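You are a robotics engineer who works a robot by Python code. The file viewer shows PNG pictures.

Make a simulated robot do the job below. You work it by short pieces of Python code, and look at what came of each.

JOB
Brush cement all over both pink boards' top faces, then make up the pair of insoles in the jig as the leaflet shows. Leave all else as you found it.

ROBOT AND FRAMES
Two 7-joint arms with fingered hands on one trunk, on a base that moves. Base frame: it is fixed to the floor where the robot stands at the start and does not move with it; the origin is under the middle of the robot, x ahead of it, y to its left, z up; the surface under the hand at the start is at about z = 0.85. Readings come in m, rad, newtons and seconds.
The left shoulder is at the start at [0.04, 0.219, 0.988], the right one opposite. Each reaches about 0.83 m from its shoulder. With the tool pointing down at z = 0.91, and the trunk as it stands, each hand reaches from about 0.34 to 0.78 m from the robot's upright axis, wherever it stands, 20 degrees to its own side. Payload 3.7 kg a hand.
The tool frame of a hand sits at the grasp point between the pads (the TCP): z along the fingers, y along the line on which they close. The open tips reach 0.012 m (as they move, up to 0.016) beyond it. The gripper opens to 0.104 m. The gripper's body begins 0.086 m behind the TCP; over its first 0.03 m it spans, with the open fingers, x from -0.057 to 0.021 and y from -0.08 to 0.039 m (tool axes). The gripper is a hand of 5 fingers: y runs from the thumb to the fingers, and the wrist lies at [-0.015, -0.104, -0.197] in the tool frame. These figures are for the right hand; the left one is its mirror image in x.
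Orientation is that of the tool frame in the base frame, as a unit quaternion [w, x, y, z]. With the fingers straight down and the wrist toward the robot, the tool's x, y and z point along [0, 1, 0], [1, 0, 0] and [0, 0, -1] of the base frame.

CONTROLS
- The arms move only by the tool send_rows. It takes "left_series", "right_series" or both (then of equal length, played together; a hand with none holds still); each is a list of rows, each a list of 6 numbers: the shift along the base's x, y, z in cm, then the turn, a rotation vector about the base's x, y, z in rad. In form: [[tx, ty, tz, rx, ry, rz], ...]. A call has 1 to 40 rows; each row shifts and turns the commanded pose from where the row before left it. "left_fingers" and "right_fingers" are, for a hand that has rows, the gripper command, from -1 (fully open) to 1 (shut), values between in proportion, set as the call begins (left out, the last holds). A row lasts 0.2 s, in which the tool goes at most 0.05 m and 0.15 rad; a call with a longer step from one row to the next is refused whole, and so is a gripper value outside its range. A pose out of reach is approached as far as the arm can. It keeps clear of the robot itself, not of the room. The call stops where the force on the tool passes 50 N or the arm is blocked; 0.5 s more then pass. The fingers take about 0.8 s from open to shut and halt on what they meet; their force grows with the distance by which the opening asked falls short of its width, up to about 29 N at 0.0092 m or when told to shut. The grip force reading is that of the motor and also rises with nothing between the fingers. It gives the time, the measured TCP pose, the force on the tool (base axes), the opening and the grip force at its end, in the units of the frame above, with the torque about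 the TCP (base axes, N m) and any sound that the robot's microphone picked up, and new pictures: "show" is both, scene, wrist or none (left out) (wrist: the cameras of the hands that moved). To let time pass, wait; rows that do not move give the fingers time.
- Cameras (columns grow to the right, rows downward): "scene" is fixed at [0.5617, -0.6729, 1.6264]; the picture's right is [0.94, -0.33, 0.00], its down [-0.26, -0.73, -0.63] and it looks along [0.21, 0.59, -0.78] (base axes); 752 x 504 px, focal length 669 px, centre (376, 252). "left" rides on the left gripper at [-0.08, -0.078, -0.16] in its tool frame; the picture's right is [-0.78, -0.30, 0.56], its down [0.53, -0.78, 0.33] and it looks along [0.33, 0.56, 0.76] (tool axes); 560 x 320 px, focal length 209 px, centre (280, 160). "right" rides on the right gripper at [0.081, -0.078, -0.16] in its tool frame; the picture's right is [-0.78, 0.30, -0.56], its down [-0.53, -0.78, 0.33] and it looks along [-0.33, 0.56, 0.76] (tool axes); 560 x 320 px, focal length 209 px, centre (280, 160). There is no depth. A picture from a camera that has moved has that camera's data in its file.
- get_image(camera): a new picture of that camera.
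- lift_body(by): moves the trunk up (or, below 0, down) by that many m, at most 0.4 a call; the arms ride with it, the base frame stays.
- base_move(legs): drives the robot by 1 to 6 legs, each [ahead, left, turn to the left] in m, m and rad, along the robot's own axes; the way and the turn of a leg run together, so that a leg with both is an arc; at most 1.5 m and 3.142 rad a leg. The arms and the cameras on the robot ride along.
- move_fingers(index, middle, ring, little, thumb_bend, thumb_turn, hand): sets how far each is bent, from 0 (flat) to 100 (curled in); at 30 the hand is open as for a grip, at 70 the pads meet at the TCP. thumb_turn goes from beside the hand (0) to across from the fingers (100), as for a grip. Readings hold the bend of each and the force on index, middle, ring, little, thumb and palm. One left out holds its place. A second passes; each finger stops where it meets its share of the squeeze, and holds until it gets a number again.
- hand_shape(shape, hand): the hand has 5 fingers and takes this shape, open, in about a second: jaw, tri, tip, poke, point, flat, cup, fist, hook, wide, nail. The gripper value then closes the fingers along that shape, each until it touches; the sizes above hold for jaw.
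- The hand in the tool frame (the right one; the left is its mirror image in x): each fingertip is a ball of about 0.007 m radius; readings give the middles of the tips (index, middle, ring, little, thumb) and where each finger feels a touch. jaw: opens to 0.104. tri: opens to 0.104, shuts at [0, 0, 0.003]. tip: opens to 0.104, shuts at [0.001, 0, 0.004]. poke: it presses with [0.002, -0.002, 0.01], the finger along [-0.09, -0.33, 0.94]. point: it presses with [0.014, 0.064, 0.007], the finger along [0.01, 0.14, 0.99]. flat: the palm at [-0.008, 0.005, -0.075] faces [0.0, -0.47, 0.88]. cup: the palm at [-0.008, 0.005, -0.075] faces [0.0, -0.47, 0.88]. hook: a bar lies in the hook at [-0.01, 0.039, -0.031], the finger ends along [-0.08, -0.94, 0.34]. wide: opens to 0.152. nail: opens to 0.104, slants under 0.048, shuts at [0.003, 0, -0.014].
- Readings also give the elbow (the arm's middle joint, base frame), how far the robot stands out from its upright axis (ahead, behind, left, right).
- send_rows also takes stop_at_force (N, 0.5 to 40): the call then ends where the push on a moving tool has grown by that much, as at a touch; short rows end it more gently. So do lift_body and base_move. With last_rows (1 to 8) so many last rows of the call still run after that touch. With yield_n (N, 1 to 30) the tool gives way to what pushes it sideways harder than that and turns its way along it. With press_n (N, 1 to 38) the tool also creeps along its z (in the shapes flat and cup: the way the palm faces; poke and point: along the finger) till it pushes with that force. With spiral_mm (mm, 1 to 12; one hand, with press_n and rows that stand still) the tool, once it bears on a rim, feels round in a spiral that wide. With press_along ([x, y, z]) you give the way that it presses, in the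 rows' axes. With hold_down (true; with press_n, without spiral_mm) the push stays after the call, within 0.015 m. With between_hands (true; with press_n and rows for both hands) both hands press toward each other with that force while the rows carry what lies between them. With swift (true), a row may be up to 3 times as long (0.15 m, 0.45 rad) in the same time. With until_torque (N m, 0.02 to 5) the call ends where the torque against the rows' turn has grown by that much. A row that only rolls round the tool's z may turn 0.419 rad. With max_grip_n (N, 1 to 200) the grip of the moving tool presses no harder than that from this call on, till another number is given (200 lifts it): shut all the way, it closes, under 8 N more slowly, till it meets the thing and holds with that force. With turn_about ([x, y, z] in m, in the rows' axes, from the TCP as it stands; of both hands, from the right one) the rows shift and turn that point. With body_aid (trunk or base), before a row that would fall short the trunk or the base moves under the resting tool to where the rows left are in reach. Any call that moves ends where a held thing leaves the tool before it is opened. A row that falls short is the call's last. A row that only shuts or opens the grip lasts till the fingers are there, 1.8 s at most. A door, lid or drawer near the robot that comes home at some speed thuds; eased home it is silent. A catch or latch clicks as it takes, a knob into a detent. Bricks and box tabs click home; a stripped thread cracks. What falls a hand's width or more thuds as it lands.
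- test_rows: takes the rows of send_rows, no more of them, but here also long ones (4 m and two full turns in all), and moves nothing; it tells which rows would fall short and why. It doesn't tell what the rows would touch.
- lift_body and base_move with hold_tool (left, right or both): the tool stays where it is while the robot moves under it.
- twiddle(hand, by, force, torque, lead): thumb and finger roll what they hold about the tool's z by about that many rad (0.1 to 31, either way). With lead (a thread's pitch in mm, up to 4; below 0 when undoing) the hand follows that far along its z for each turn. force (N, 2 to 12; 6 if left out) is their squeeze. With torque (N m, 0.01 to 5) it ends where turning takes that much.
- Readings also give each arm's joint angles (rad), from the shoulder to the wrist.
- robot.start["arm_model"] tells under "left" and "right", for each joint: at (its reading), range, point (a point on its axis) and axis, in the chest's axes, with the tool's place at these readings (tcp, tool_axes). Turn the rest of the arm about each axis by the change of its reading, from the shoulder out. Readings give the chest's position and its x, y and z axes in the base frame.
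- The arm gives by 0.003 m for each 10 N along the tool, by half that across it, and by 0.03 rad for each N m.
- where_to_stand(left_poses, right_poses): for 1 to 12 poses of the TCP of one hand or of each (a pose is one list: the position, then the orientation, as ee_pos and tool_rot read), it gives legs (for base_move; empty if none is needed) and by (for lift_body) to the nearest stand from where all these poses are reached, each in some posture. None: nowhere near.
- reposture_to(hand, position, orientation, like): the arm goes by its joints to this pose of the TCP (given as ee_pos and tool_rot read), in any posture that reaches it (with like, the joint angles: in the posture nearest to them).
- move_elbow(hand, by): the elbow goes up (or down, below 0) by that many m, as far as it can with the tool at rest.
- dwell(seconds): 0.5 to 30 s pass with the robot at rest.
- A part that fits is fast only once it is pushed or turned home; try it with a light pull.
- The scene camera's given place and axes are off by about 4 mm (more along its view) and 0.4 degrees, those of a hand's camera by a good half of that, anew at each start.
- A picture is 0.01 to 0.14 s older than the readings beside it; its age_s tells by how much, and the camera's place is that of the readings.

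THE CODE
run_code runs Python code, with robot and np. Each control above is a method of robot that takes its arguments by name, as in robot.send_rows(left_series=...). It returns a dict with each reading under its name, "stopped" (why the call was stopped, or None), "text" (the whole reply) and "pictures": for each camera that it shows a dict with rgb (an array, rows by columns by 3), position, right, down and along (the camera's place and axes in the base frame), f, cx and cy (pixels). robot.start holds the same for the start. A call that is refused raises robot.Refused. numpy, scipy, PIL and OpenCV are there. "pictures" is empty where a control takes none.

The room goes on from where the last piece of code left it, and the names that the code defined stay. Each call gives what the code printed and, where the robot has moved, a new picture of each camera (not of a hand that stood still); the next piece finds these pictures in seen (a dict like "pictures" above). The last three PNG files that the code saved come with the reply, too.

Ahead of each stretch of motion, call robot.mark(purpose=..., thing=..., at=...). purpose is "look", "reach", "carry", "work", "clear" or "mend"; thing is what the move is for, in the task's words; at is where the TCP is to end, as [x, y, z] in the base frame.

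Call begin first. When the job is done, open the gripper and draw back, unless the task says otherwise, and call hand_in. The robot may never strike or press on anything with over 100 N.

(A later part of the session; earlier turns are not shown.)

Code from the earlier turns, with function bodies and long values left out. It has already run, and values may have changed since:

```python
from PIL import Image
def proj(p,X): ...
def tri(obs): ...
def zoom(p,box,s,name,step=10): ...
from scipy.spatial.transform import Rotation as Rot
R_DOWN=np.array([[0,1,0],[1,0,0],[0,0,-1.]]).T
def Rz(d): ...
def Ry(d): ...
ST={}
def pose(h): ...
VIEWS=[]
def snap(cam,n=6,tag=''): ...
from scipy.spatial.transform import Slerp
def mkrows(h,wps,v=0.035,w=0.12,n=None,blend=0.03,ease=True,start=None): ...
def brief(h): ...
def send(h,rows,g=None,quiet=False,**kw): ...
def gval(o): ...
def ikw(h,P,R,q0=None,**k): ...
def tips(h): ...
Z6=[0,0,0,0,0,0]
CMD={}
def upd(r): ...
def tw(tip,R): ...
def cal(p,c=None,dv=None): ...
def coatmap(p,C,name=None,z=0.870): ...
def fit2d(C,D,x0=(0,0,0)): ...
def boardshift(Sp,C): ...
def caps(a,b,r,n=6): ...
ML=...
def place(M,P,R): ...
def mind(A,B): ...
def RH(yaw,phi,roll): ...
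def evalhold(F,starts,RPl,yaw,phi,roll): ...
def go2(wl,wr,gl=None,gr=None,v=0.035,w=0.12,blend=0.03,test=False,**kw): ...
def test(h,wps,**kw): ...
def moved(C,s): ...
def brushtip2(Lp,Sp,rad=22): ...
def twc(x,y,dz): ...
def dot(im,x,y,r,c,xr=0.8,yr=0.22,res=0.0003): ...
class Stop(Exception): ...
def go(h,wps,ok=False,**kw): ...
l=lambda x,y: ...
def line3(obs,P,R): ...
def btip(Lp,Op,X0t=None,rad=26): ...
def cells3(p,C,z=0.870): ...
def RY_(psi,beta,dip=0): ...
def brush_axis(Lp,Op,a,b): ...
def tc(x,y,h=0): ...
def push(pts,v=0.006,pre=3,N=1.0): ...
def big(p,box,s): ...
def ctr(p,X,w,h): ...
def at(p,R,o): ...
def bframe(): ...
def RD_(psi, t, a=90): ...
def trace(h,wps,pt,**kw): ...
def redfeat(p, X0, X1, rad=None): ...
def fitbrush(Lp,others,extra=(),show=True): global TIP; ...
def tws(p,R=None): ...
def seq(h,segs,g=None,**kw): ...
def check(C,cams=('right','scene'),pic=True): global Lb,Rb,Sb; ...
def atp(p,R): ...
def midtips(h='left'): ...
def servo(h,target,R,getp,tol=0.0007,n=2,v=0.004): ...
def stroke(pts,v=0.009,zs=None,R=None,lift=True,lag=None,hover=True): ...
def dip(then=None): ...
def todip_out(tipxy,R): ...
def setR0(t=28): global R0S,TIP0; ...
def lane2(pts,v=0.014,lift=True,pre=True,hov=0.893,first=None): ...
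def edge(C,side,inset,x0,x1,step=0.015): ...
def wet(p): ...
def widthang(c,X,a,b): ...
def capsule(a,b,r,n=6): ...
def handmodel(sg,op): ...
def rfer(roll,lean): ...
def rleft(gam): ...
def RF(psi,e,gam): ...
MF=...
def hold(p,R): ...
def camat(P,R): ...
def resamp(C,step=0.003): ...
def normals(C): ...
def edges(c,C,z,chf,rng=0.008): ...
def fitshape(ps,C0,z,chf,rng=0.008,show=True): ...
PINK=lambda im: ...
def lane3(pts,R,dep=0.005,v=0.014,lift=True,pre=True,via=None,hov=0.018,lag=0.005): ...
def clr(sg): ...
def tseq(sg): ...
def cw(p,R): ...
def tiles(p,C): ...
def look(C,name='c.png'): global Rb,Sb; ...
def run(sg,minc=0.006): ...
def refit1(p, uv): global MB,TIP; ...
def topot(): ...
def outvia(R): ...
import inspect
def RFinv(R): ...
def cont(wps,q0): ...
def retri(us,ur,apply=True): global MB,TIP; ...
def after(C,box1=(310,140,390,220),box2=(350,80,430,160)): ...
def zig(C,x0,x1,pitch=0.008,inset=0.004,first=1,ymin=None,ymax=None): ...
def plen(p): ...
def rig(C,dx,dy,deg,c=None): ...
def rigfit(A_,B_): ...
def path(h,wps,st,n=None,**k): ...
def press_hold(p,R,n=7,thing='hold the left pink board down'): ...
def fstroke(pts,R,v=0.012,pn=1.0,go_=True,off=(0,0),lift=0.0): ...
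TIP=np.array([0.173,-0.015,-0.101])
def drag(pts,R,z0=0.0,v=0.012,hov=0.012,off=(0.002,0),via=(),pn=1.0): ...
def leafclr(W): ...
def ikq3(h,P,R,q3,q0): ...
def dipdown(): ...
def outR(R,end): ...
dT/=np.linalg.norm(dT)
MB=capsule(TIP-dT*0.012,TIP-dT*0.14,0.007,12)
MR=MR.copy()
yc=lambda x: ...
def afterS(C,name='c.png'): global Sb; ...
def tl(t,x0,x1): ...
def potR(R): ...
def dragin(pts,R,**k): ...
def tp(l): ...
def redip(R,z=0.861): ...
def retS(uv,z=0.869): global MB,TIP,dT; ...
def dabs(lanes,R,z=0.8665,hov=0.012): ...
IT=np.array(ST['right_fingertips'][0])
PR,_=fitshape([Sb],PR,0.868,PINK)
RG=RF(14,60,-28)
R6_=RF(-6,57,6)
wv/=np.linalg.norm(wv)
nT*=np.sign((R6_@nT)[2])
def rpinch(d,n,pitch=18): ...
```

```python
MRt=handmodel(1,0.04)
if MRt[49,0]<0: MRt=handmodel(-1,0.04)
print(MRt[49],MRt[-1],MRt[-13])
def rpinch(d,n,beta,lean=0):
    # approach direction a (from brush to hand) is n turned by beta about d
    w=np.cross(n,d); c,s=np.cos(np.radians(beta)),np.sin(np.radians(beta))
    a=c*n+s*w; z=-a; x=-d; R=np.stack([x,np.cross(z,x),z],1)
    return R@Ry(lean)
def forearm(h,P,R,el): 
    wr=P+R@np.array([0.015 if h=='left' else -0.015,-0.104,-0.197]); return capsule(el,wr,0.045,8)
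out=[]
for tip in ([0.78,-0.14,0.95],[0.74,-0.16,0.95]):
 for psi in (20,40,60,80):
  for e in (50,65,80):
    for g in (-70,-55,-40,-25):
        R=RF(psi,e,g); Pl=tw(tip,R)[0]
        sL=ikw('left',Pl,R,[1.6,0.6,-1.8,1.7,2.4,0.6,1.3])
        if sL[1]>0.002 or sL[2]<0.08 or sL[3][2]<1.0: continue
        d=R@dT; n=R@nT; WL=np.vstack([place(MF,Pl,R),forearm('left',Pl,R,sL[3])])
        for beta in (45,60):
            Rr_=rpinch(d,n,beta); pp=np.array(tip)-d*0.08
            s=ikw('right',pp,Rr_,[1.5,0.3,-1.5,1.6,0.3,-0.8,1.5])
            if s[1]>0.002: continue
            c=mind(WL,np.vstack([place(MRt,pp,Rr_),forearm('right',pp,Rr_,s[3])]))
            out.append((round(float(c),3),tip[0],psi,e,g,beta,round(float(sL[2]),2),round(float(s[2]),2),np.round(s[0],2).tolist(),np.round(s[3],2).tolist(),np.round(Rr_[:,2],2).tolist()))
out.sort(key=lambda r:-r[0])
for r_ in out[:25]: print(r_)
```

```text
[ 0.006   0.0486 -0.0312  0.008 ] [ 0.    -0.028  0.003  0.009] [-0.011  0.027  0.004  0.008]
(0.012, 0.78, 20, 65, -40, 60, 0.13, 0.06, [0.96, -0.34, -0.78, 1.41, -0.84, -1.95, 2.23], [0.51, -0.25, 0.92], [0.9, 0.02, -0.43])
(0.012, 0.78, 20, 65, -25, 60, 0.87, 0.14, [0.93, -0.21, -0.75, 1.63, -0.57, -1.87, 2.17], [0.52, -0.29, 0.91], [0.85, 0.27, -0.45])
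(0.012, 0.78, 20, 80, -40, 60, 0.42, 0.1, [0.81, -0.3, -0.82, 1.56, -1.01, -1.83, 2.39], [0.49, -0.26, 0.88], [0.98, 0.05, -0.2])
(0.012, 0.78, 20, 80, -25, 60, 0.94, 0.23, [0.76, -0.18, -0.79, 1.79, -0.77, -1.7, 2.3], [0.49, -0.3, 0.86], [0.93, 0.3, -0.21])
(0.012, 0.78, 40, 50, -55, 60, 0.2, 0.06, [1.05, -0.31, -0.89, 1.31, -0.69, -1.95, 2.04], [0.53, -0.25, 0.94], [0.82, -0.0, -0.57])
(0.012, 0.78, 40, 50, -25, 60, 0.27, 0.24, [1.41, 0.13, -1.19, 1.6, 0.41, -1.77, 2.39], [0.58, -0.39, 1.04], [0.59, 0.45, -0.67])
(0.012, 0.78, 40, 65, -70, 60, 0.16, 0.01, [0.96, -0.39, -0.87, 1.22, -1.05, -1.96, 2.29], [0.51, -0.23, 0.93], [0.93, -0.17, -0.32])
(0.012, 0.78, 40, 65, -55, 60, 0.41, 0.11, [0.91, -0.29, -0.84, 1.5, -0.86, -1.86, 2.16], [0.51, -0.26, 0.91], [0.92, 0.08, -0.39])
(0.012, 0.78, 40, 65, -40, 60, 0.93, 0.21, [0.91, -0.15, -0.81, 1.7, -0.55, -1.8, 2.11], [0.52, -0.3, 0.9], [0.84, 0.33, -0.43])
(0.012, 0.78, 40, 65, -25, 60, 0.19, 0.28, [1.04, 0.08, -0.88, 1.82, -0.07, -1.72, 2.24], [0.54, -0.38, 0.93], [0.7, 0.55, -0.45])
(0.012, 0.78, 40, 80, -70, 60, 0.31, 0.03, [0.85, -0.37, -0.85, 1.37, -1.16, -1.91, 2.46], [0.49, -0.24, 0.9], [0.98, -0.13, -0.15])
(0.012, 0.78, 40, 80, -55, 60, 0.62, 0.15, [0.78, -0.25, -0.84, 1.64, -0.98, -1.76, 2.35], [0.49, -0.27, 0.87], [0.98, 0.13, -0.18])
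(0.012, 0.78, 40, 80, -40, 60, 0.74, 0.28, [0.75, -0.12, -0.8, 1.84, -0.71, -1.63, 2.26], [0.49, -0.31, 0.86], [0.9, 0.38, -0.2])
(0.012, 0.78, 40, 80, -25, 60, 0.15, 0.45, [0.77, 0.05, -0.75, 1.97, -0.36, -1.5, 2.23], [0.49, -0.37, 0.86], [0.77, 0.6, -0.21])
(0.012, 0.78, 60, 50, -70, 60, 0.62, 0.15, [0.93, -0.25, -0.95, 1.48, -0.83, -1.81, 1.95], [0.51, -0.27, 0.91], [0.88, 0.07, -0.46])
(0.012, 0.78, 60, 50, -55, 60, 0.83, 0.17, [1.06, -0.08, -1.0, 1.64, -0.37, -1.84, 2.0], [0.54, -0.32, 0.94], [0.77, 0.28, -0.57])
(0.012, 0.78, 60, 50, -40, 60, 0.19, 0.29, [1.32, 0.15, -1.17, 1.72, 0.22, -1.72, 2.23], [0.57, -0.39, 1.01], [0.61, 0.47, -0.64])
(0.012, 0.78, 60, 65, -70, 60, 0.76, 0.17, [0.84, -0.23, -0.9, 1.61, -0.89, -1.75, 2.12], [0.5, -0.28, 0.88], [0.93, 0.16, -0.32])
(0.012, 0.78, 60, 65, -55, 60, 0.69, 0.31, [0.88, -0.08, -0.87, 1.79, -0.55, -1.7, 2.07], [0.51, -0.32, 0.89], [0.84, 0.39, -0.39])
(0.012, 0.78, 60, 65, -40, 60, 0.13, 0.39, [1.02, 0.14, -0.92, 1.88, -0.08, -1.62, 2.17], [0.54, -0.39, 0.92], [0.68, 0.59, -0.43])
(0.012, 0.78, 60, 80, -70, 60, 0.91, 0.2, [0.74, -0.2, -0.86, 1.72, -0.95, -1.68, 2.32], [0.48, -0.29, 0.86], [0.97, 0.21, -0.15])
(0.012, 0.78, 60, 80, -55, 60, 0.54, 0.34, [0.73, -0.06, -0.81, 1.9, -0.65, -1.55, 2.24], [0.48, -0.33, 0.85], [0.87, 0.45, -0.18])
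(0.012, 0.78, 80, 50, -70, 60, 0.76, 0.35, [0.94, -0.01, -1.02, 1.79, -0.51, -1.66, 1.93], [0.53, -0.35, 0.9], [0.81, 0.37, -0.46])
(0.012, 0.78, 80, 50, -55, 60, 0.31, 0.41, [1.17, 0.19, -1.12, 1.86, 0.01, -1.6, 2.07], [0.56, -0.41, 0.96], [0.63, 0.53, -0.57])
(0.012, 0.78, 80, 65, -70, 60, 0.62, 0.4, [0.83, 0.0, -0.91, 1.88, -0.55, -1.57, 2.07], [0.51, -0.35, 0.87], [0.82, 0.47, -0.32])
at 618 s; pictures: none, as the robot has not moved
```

```python
out=[]
for tip in ([0.78,-0.14,0.96],[0.78,-0.20,0.96],[0.74,-0.20,0.96],[0.76,-0.25,0.97]):
 for psi,e,g in [(40,50,-25),(40,42,-25),(50,50,-33),(50,42,-33),(60,50,-42),(60,42,-42),(50,42,-42),(70,42,-52),(30,45,-20)]:
        R=RF(psi,e,g); Pl=tw(tip,R)[0]
        sL=ikw('left',Pl,R,[1.6,0.6,-1.8,1.7,2.4,0.6,1.3])
        if sL[1]>0.002 or sL[3][2]<1.0: continue
        d=R@dT; n=R@nT; WL=np.vstack([place(MF,Pl,R),forearm('left',Pl,R,sL[3])])
        for beta in (55,62):
            Rr_=rpinch(d,n,beta); pp=np.array(tip)-d*0.078
            s=ikw('right',pp,Rr_,[1.5,0.3,-1.4,1.6,0.5,-1.5,2.2])
            if s[1]>0.002 or s[3][2]<1.0: continue
            c=mind(WL,np.vstack([place(MRt,pp,Rr_),forearm('right',pp,Rr_,s[3])]))
            out.append((round(float(min(sL[2],s[2])),2),round(float(c),3),tip,psi,e,g,beta,np.round(s[0],2).tolist(),np.round(s[3],2).tolist(),np.round(sL[0],2).tolist()))
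out.sort(key=lambda r:-r[0])
for r_ in [r_ for r_ in out if r_[1]>0.008][:14]: print(r_)
print(ST['stands out'],ST['robot x, y, heading'])
```

```text
(0.33, 0.015, [0.78, -0.14, 0.96], 40, 42, -25, 62, [1.68, 0.14, -1.45, 1.47, 0.79, -1.65, 2.46], [0.58, -0.39, 1.11], [1.91, 0.51, -2.11, 1.46, 2.53, 0.33, 1.81])
(0.33, 0.015, [0.78, -0.2, 0.96], 70, 42, -52, 62, [1.52, 0.34, -1.42, 1.86, 0.38, -1.66, 2.28], [0.57, -0.45, 1.07], [1.43, 0.56, -1.56, 1.69, 2.53, 0.79, 1.24])
(0.33, 0.015, [0.78, -0.2, 0.96], 30, 45, -20, 62, [1.64, 0.32, -1.4, 1.61, 0.79, -1.68, 2.54], [0.57, -0.45, 1.1], [1.91, 0.31, -2.11, 1.3, 2.45, 0.24, 1.91])
(0.32, 0.015, [0.78, -0.14, 0.96], 70, 42, -52, 62, [1.54, 0.16, -1.44, 1.71, 0.37, -1.69, 2.31], [0.58, -0.4, 1.07], [1.46, 0.72, -1.6, 1.74, 2.46, 0.72, 1.37])
(0.31, 0.015, [0.78, -0.14, 0.96], 30, 45, -20, 62, [1.65, 0.14, -1.42, 1.47, 0.77, -1.7, 2.57], [0.58, -0.39, 1.11], [1.84, 0.49, -1.98, 1.36, 2.27, 0.14, 1.93])
(0.29, 0.012, [0.78, -0.14, 0.96], 40, 42, -25, 55, [1.72, 0.07, -1.54, 1.43, 0.78, -1.71, 2.53], [0.58, -0.37, 1.13], [1.91, 0.51, -2.11, 1.46, 2.53, 0.33, 1.81])
(0.27, 0.015, [0.78, -0.14, 0.96], 60, 42, -42, 62, [1.62, 0.15, -1.46, 1.62, 0.56, -1.66, 2.36], [0.58, -0.39, 1.1], [1.66, 0.67, -1.8, 1.66, 2.59, 0.62, 1.46])
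(0.27, 0.015, [0.78, -0.2, 0.96], 50, 42, -42, 62, [1.68, 0.25, -1.53, 1.67, 0.62, -1.74, 2.48], [0.57, -0.43, 1.11], [1.6, 0.5, -1.73, 1.48, 2.42, 0.45, 1.62])
(0.27, 0.015, [0.76, -0.25, 0.97], 50, 42, -42, 62, [1.74, 0.42, -1.57, 1.86, 0.69, -1.74, 2.51], [0.56, -0.48, 1.13], [1.67, 0.4, -1.8, 1.52, 2.6, 0.57, 1.51])
(0.26, 0.015, [0.78, -0.14, 0.96], 40, 50, -25, 62, [1.54, 0.19, -1.32, 1.61, 0.58, -1.69, 2.49], [0.58, -0.41, 1.07], [1.95, 0.5, -2.13, 1.52, 2.6, 0.4, 1.64])
(0.26, 0.012, [0.78, -0.14, 0.96], 60, 42, -42, 55, [1.63, 0.09, -1.52, 1.59, 0.5, -1.75, 2.43], [0.58, -0.37, 1.1], [1.66, 0.67, -1.8, 1.66, 2.59, 0.62, 1.46])
(0.26, 0.015, [0.78, -0.14, 0.96], 50, 42, -42, 62, [1.69, 0.07, -1.55, 1.51, 0.63, -1.75, 2.5], [0.58, -0.37, 1.12], [1.55, 0.65, -1.65, 1.52, 2.26, 0.35, 1.72])
(0.26, 0.012, [0.78, -0.2, 0.96], 30, 45, -20, 55, [1.7, 0.26, -1.51, 1.57, 0.78, -1.75, 2.62], [0.57, -0.43, 1.12], [1.91, 0.31, -2.11, 1.3, 2.45, 0.24, 1.91])
(0.25, 0.012, [0.78, -0.14, 0.96], 30, 45, -20, 55, [1.71, 0.07, -1.51, 1.41, 0.78, -1.76, 2.63], [0.58, -0.37, 1.12], [1.84, 0.49, -1.98, 1.36, 2.27, 0.14, 1.93])
[0.676, 0.391, 0.323, 0.401] [0.2237, -0.1481, 0.0]
at 618 s; pictures: none, as the robot has not moved
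```

```python
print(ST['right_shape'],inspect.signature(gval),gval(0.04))
RX=RF(40,42,-27); tipX=np.array([0.78,-0.19,0.96]); dX=RX@dT; nX=RX@nT; RP=rpinch(dX,nX,58); ppX=tipX-dX*0.078
print(np.round(RP,2),ppX)
T0=CMD['left'][0]+RG@TIP
wl=[tw(T0+[0.004,0,0.02],RG),tw((0.57,-0.25,0.925),RG),tw((0.66,-0.16,0.955),RX),tw(tipX,RX)]
Pr,Rr=pose('right'); ft=Pr+Rr@IT
pre=ppX-RP[:,2]*0.075
wr=[at(ft+[0,0,0.03],Rr,IT),((0.76,-0.46,0.97),RH(95,15,8)),((0.71,-0.43,1.03),RH(40,0,0))]
CMD['right']=None
go2(wl,wr,test=True,blend=0.015)
sl,sr=CMD['left'],pose('right'); n=max(len(mkrows('left',wl,0.035,0.12,None,0.015,start=sl)),len(mkrows('right',wr,0.035,0.12,None,0.015,start=sr)))
pl,pr=path('left',wl,sl,n,blend=0.015),path('right',wr,sr,n,blend=0.015)
q=np.array(ST['right_joint angles']); cl=[]
for a,b in zip(pl,pr):
    q,e,mg,el=ikw('right',*b,q,it=10); W=np.vstack([place(MR,*b),forearm('right',*b,el),[[*el,0.065]]]); cl.append((mind(place(MF,*a),W),leafclr(place(MR,*b)),leafclr(place(MF,*a))))
print(n,np.round(np.min(cl,0),3),np.round(q,2))
```

```text
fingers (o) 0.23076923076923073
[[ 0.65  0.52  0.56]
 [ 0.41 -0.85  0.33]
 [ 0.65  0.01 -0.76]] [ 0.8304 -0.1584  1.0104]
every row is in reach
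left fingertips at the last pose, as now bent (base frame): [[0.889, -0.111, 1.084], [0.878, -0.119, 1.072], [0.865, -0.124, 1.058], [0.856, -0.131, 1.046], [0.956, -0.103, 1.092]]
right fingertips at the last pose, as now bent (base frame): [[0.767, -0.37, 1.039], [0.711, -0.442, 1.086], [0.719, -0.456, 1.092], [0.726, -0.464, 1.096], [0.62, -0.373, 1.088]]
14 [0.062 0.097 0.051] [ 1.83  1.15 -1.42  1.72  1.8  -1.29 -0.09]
at 618 s; pictures: scene
```

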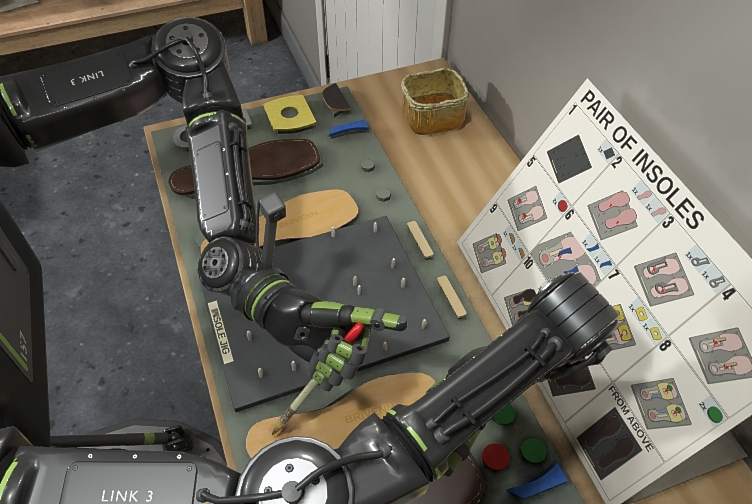

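```python
robot.mark(purpose='carry',thing='brush to the right hand, to put it back',at=list(map(float,wl[-1][0])))
go2(wl,wr,blend=0.015)
Sb=snap('scene',6); Rb=snap('right',6); print(ST['left_elbow'],ST['right_elbow'])
Image.fromarray(np.hstack([coatmap(Sb,PR,z=0.868),coatmap(Rb,PR,z=0.868)])).save('c.png')
P_,R_=pose('left'); print(proj(cal(Sb),P_+R_@TIP),proj(cal(Rb),P_+R_@TIP))
```

```text
t621.2 stop: None
left P[ 0.913  -0.1694  1.1059] F[ 0.3 -0.2 -0.1] open 0.0000 grip 28.9 ff[4.1, 1.2, 0.4, 4.6, 1.3, 0.0] q[ 1.8   0.43 -1.95  1.41  2.71  0.34  1.55]
right P[ 0.7099 -0.4309  1.0296] F[ 0.7 -0.3 -0.3] open 0.1401 grip 0.1 ff[0.1, 0.0, 0.0, 0.0, 0.0, 0.0] q[ 1.62  1.12 -1.14  1.72  1.72 -1.41 -0.07]
[0.548, 0.1882, 1.1405] [0.4158, -0.645, 1.098]
[412.8486 259.1331] [222.3416  42.0224]
at 621 s; pictures: scene, right, left, c.png
```

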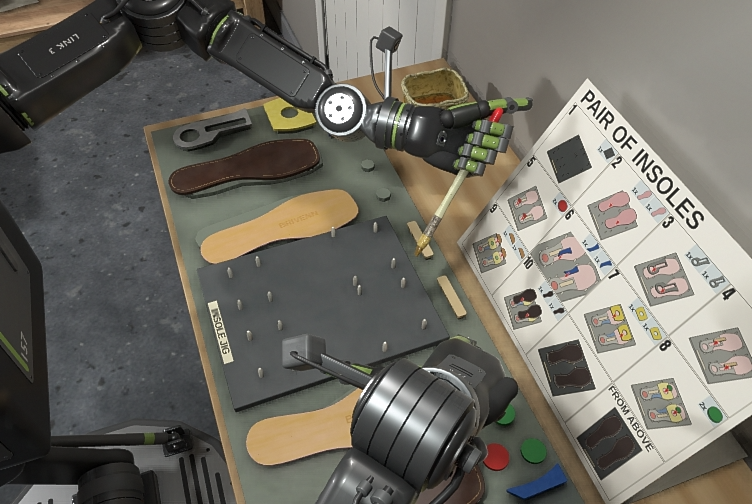

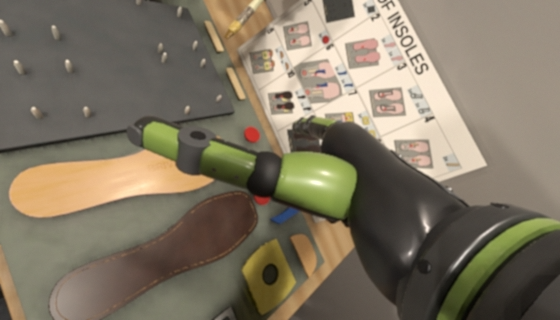

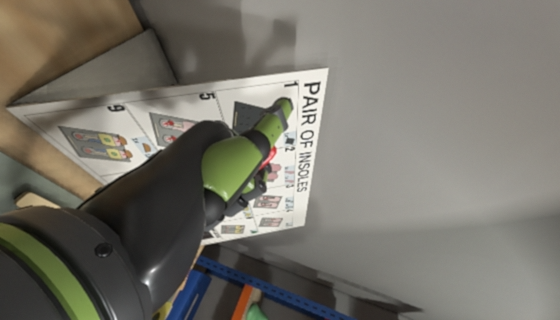

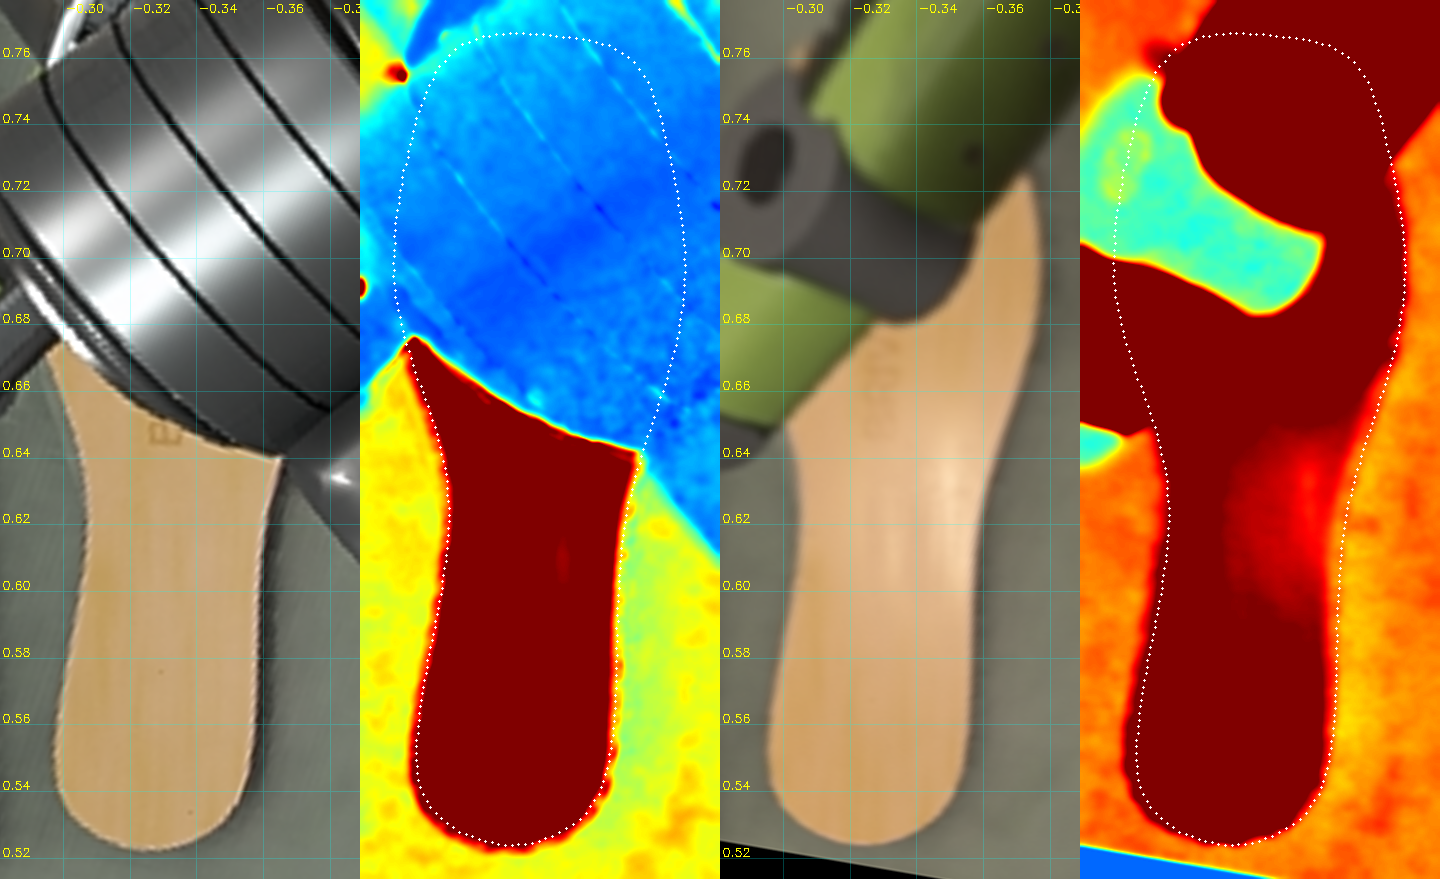

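```python
Image.fromarray(np.hstack([zoom(Sb,(405,160,485,265),8,None),zoom(Rb,(210,-20,290,85),8,None)])).save('a.png')
```

```text
at 621 s; pictures: a.png
```

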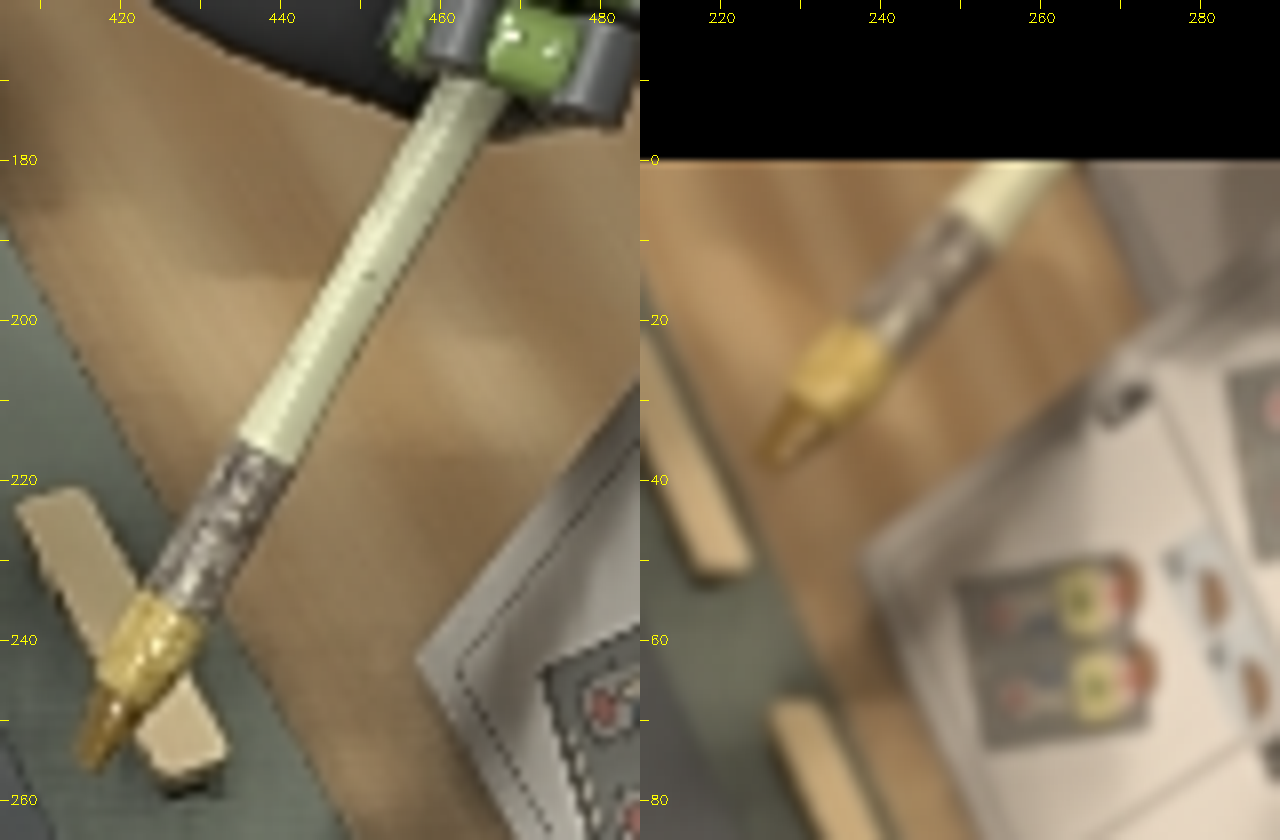

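```python
P_,R_=pose('left'); cS,cR=cal(Sb),cal(Rb); pts3=[]
for nm,a,b in [('tip',(416.3,255.8),(225.8,38)),('fb',(427,235.3),(239.8,22.8)),('fh',(438.5,216.3),(252,8.5))]:
    X,res=tri([(cS,*a),(cR,*b)]); pts3.append(X); print(nm,X,(X-P_)@R_,res)
SbX=Sb
dX=R_@dT; ppX=pts3[2]-dX*0.020; print(ppX)
pre=ppX-RP[:,2]*0.06
wr=[((0.73,-0.31,1.06),Slerp([0,1],Rot.from_matrix([RH(40,0,0),RP]))([0.55])[0].as_matrix()),(ppX-RP[:,2]*0.09+[0,-0.02,0],RP),(pre,RP)]
WL=np.vstack([place(MF,P_,R_),forearm('left',P_,R_,np.array(ST['left_elbow']))]); q=np.array(ST['right_joint angles']); cl=[]
for b in path('right',wr,CMD['right'],blend=0.015):
    q,e,mg,el=ikw('right',*b,q,it=10); W=np.vstack([place(handmodel(1,0.08),*b),forearm('right',*b,el)]); cl.append((mind(WL,W),mind(place(MB,P_,R_),W),mg))
print(np.round(np.min(cl,0),3),np.round(q,2)); test('right',wr,blend=0.015); print(handmodel(1,0.08)[49], handmodel(1,0.08)[:,0].max())
```

```text
tip [ 0.7834 -0.1922  0.9673] [ 0.1661 -0.0217 -0.0921] [array([-0.6, -0.6]), array([0.4, 0.8])]
fb [ 0.8008 -0.1831  0.9895] [ 0.1379 -0.0205 -0.0832] [array([-0.2, -0.2]), array([0.1, 0.2])]
fh [ 0.8199 -0.1707  1.0053] [ 0.1113 -0.0139 -0.0788] [array([-0.3, -0.3]), array([0.2, 0.4])]
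[ 0.8329 -0.1626  1.0182]
[0.029 0.061 0.175] [ 1.83  0.32 -1.49  1.69  0.9  -1.77  2.5 ]
every row is in reach
[ 0.006   0.0718 -0.0312  0.008 ] 0.081
at 621 s; pictures: scene
```

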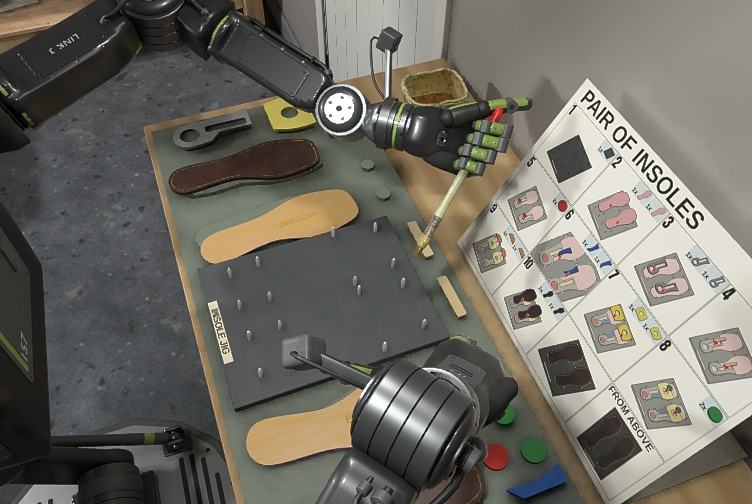

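```python
robot.mark(purpose='reach',thing='brush, from the left hand',at=list(map(float,ppX)))
upd(robot.hand_shape(shape='tri',hand='right'))
go('right',wr,g=gval(0.04),blend=0.015,max_grip_n=200)
print(ST['right_fingertips'],ST['right_elbow'])
Sb=snap('scene',4); Rb=snap('right',6); Lb=snap('left',3)
for X in pts3+[ppX]: print(proj(cal(Rb),X))
Image.fromarray(zoom(Rb,(120,0,400,200),4,None)).save('a.png')
```

```text
t626.3 stop: None right P[ 0.7978 -0.1823  1.0627] F[0.4 0.3 0.3] open 0.0381 grip 0.0 ff[0.0, 0.0, 0.0, 0.0, 0.0, 0.1] q[ 1.75  0.33 -1.39  1.72  0.84 -1.82  2.46]
[[0.0091, 0.0267, 0.0045], [-0.0086, 0.0265, 0.0041], [-0.0245, -0.0064, -0.0548], [-0.0378, -0.0078, -0.062], [0.0, -0.0287, 0.003]] [0.5634, -0.45, 1.1411]
[296.8474 235.6634]
[281.1894 224.4044]
[261.6762 214.8487]
[247.606  207.1162]
at 626 s; pictures: scene, right, a.png
```

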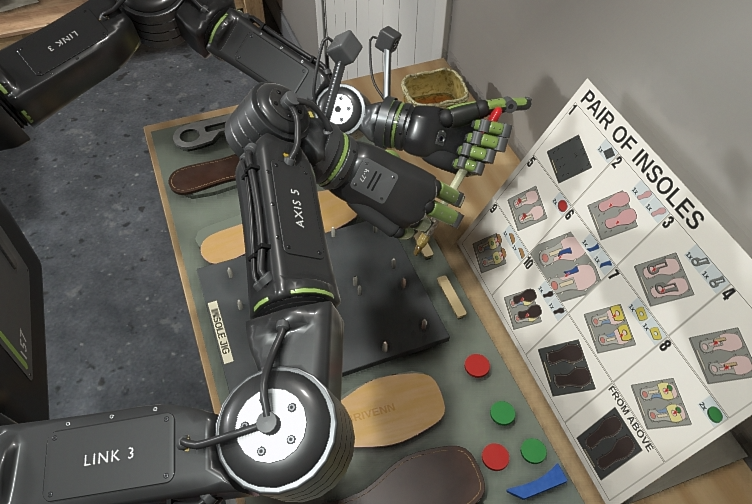

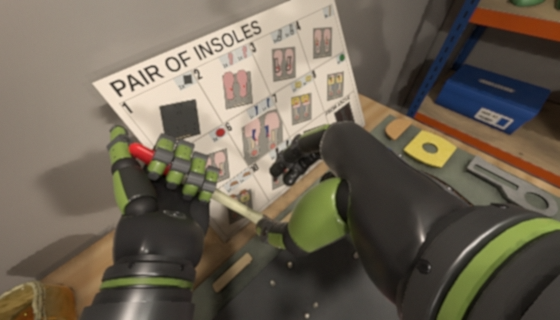

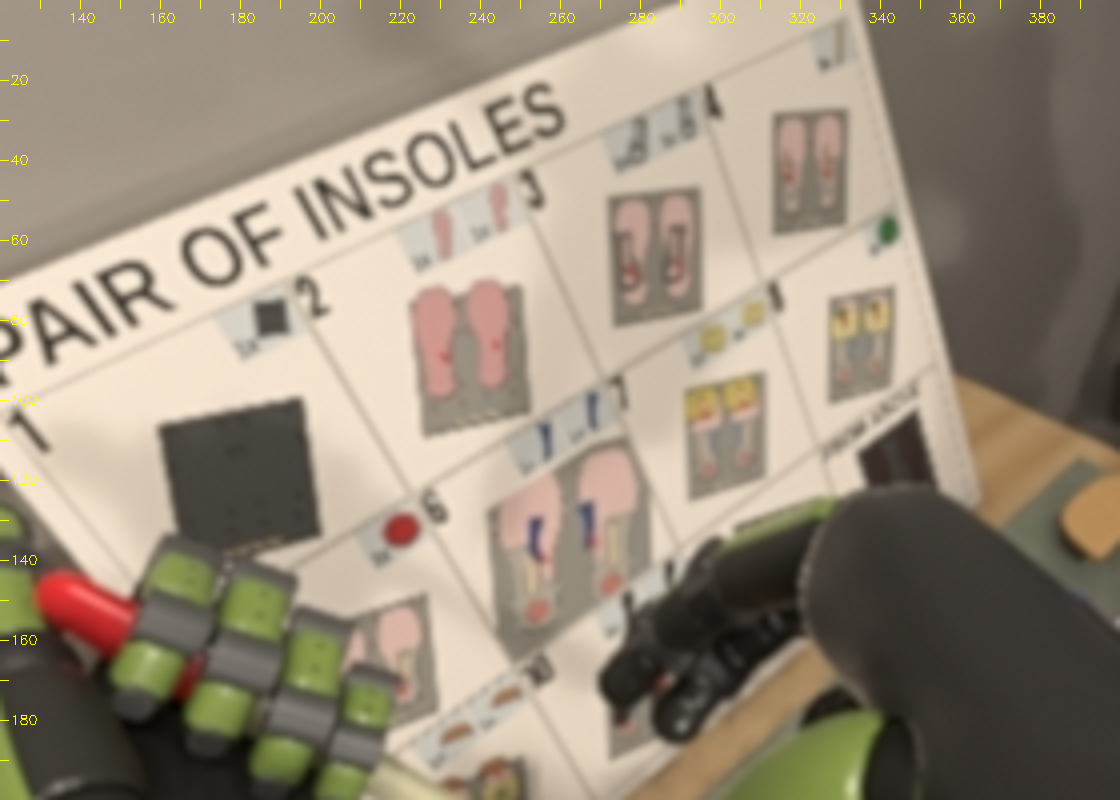

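```python
Image.fromarray(zoom(Rb,(205,175,305,250),10,None)).save('a.png')
```

```text
at 626 s; pictures: a.png
```

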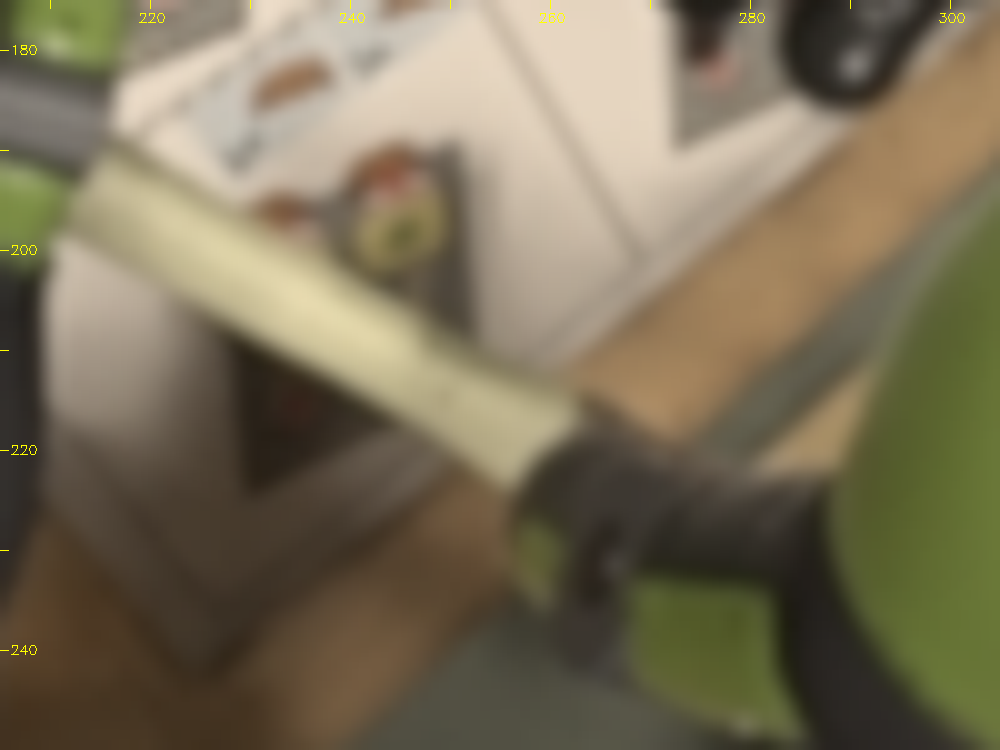

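```python
cR=cal(Rb); cS=cal(SbX)
def rdir(c,u,v):
    d=np.array(c['along'])+np.array(c['right'])*(u-c['cx'])/c['f']+np.array(c['down'])*(v-c['cy'])/c['f']; return d/np.linalg.norm(d)
npl=np.cross(rdir(cR,218,195.5),rdir(cR,260.5,220)); o=np.array(cR['position'])
def hit(u,v): d=rdir(cS,u,v); s=np.array(cS['position']); return s+d*((o-s)@npl)/(d@npl)
Xa,Xb=hit(463,172),hit(438.5,216.3); d2=(Xb-Xa)/np.linalg.norm(Xb-Xa); print(Xa,Xb,d2,dX,proj(cR,Xb))
ppX=Xb-d2*0.020; print(ppX,(ppX-pose('left')[0])@pose('left')[1])
Pr,Rr=pose('right'); print((ppX-Pr)@Rr,d2@Rr)
nX=pose('left')[1]@nT; nX-=d2*(nX@d2); nX/=np.linalg.norm(nX); RP2=rpinch(d2,nX,58)
tgt=ppX-RP2@np.array([0,-0.001,0.003])
print(mind(WL,place(MRt,tgt,RP2)))
```

```text
[ 0.8628 -0.1414  1.0409] [ 0.8233 -0.1653  0.9978] [-0.6258 -0.3775 -0.6826] [-0.6486 -0.4037 -0.6452] [257.4078 218.2175]
[ 0.8358 -0.1577  1.0114] [ 0.0921 -0.0037 -0.0793]
[ 0.0012 -0.0003  0.0684] [-0.9989 -0.0099  0.0464]
0.010810092332479142
at 626 s; pictures: none, as the robot has not moved
```

```python
tgt=ppX-RP2@np.array([0,-0.001,0.0015])
go('right',[(tgt,RP2)],v=0.018)
Rb=snap('right',3); Pr,Rr=pose('right'); print((ppX-Pr)@Rr,brief('left'))
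Image.fromarray(zoom(Rb,(200,130,340,240),7,None)).save('a.png'); print(proj(cal(Rb),ppX),[proj(cal(Rb),t) for t in tips('right')[[0,1,4]]])
```

```text
t627.7 stop: None right P[ 0.8352 -0.1597  1.0092] F[0.3 0.  1. ] open 0.0381 grip 0.0 ff[0.0, 0.1, 0.0, 0.0, 0.0, 0.1] q[ 1.64  0.26 -1.46  1.61  0.69 -1.71  2.52]
[ 0.0027 -0.0014 -0.0006] left P[ 0.9125 -0.1683  1.1053] F[ 0.   0.3 -0.8] open 0.0000 grip 29.6 ff[4.1, 1.3, 0.3, 4.7, 1.2, 0.0] q[ 1.82  0.43 -1.98  1.42  2.69  0.35  1.59]
[275.5058 198.8616] [array([276.2814, 172.1255]), array([289.9174, 180.9972]), array([266.0292, 228.9441])]
at 628 s; pictures: scene, right, a.png
```

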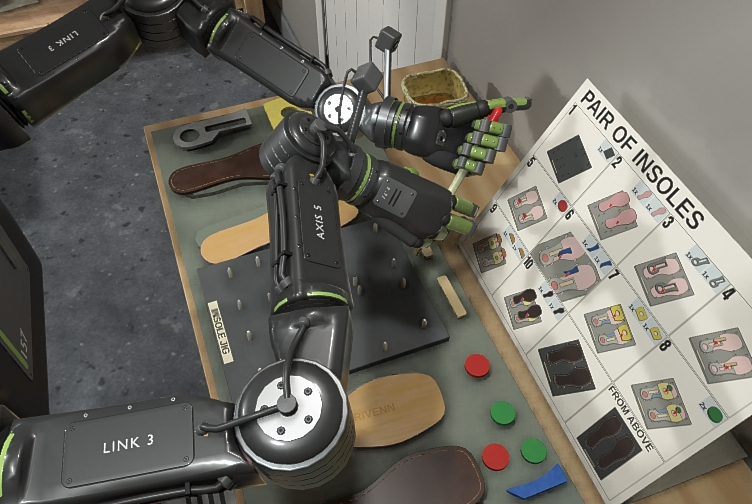

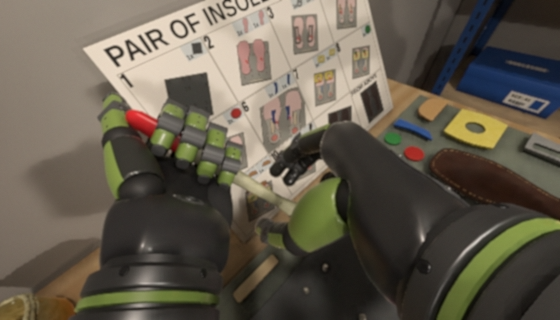

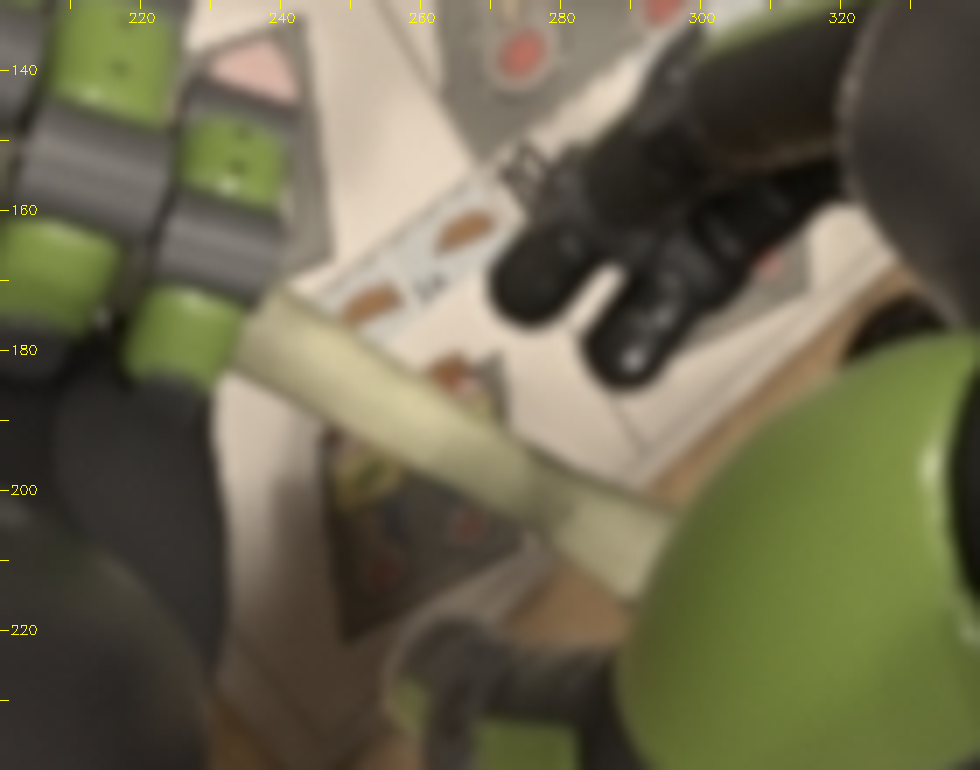

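```python
P0,R0_=CMD['right']
go('right',[(P0-R0_[:,2]*0.002,R0_)],g=1,max_grip_n=8,n=5)
print(ST['right_fingertips'],ST['right_touch']); print(brief('left'))
Rb=snap('right',3); Image.fromarray(zoom(Rb,(200,130,340,240),7,None)).save('a.png')
```

```text
t630.4 stop: None right P[ 0.8348 -0.1601  1.0123] F[ 1.3  2.4 -3. ] open 0.0037 grip 8.2 ff[3.0, 2.8, 0.1, 0.0, 6.4, 0.0] q[ 1.66  0.26 -1.47  1.61  0.7  -1.7   2.52]
[[0.0086, 0.0065, 0.0043], [-0.0087, 0.0046, 0.0027], [-0.025, -0.0063, -0.0648], [-0.0371, -0.0062, -0.0702], [-0.0001, -0.0121, 0.0032]] [[0.0091, 0.0053, -0.0039], [-0.0074, 0.001, 0.0003], None, None, [-0.0004, -0.0067, -0.0002]]
left P[ 0.9134 -0.1683  1.1061] F[-0.8 -0.5  3.4] open 0.0000 grip 29.4 ff[4.1, 1.3, 0.8, 6.4, 2.9, 0.1] q[ 1.83  0.42 -1.99  1.42  2.71  0.35  1.59]
at 630 s; pictures: scene, right, a.png
```

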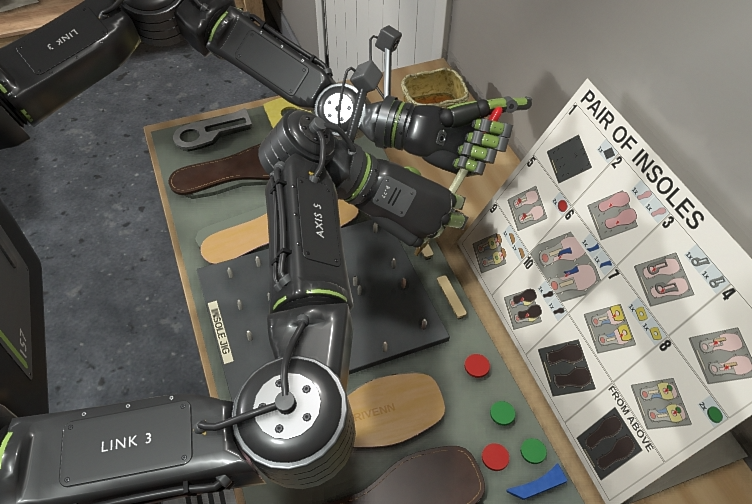

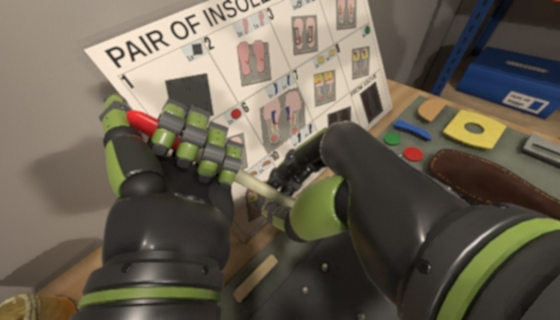

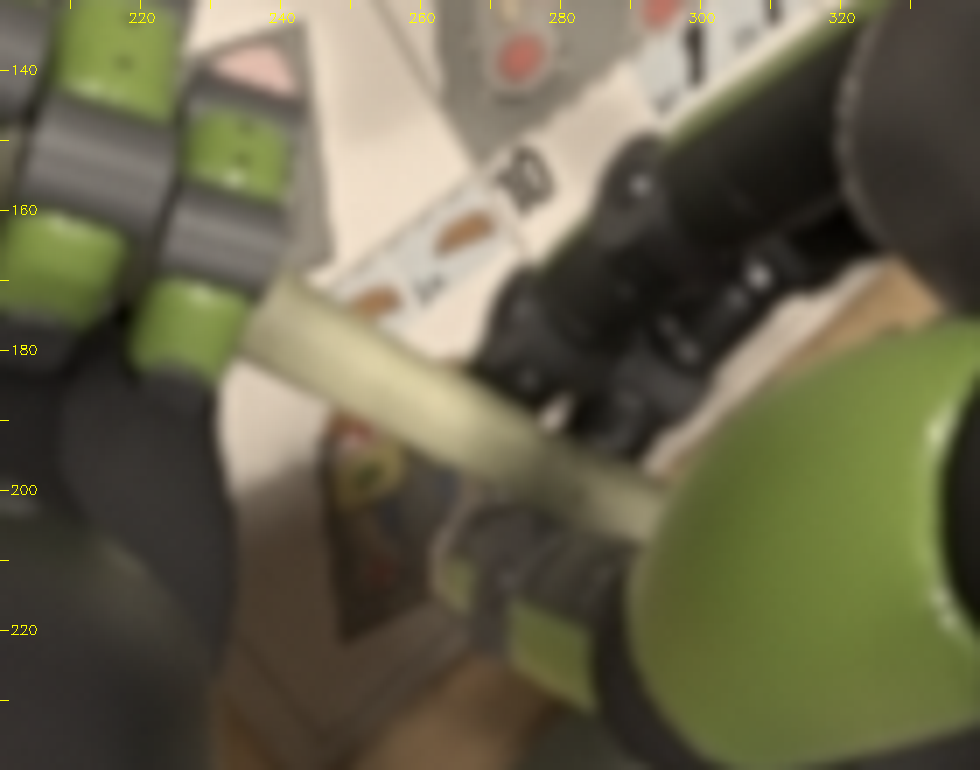

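```python
P0,R0_=CMD['right']
robot.mark(purpose='mend',thing='pinch on the brush',at=list(map(float,P0-R0_[:,2]*0.007)))
go('right',[(P0-R0_[:,2]*0.0005,R0_)],g=gval(0.022),n=2,quiet=True)
go('right',[(P0-R0_[:,2]*0.0075,R0_)],v=0.005,quiet=True)
send('right',[Z6]*4,g=1,max_grip_n=8)
print(ST['right_fingertips'],ST['right_touch']); print(brief('left'))
Rb=snap('right',3); Image.fromarray(zoom(Rb,(200,130,340,240),7,None)).save('a.png')
```

```text
t634.5 stop: None right P[ 0.8298 -0.1616  1.0185] F[-0.8 -0.5  0.8] open 0.0028 grip 6.5 ff[0.1, 0.1, 0.1, 0.0, 2.5, 0.0] q[ 1.66  0.27 -1.46  1.64  0.71 -1.72  2.52]
[[0.0082, 0.0065, 0.0024], [-0.0093, 0.0045, 0.003], [-0.0253, -0.007, -0.0612], [-0.036, -0.0075, -0.0673], [0.0001, -0.0053, 0.0009]] [None, None, None, None, [-0.0001, -0.0021, 0.0047]]
left P[ 0.9137 -0.1681  1.1054] F[ 0.8  0.7 -1.4] open 0.0000 grip 28.6 ff[2.0, 0.7, 0.0, 3.3, 0.3, 0.1] q[ 1.81  0.43 -1.98  1.41  2.68  0.35  1.59]
at 635 s; pictures: scene, right, a.png
```

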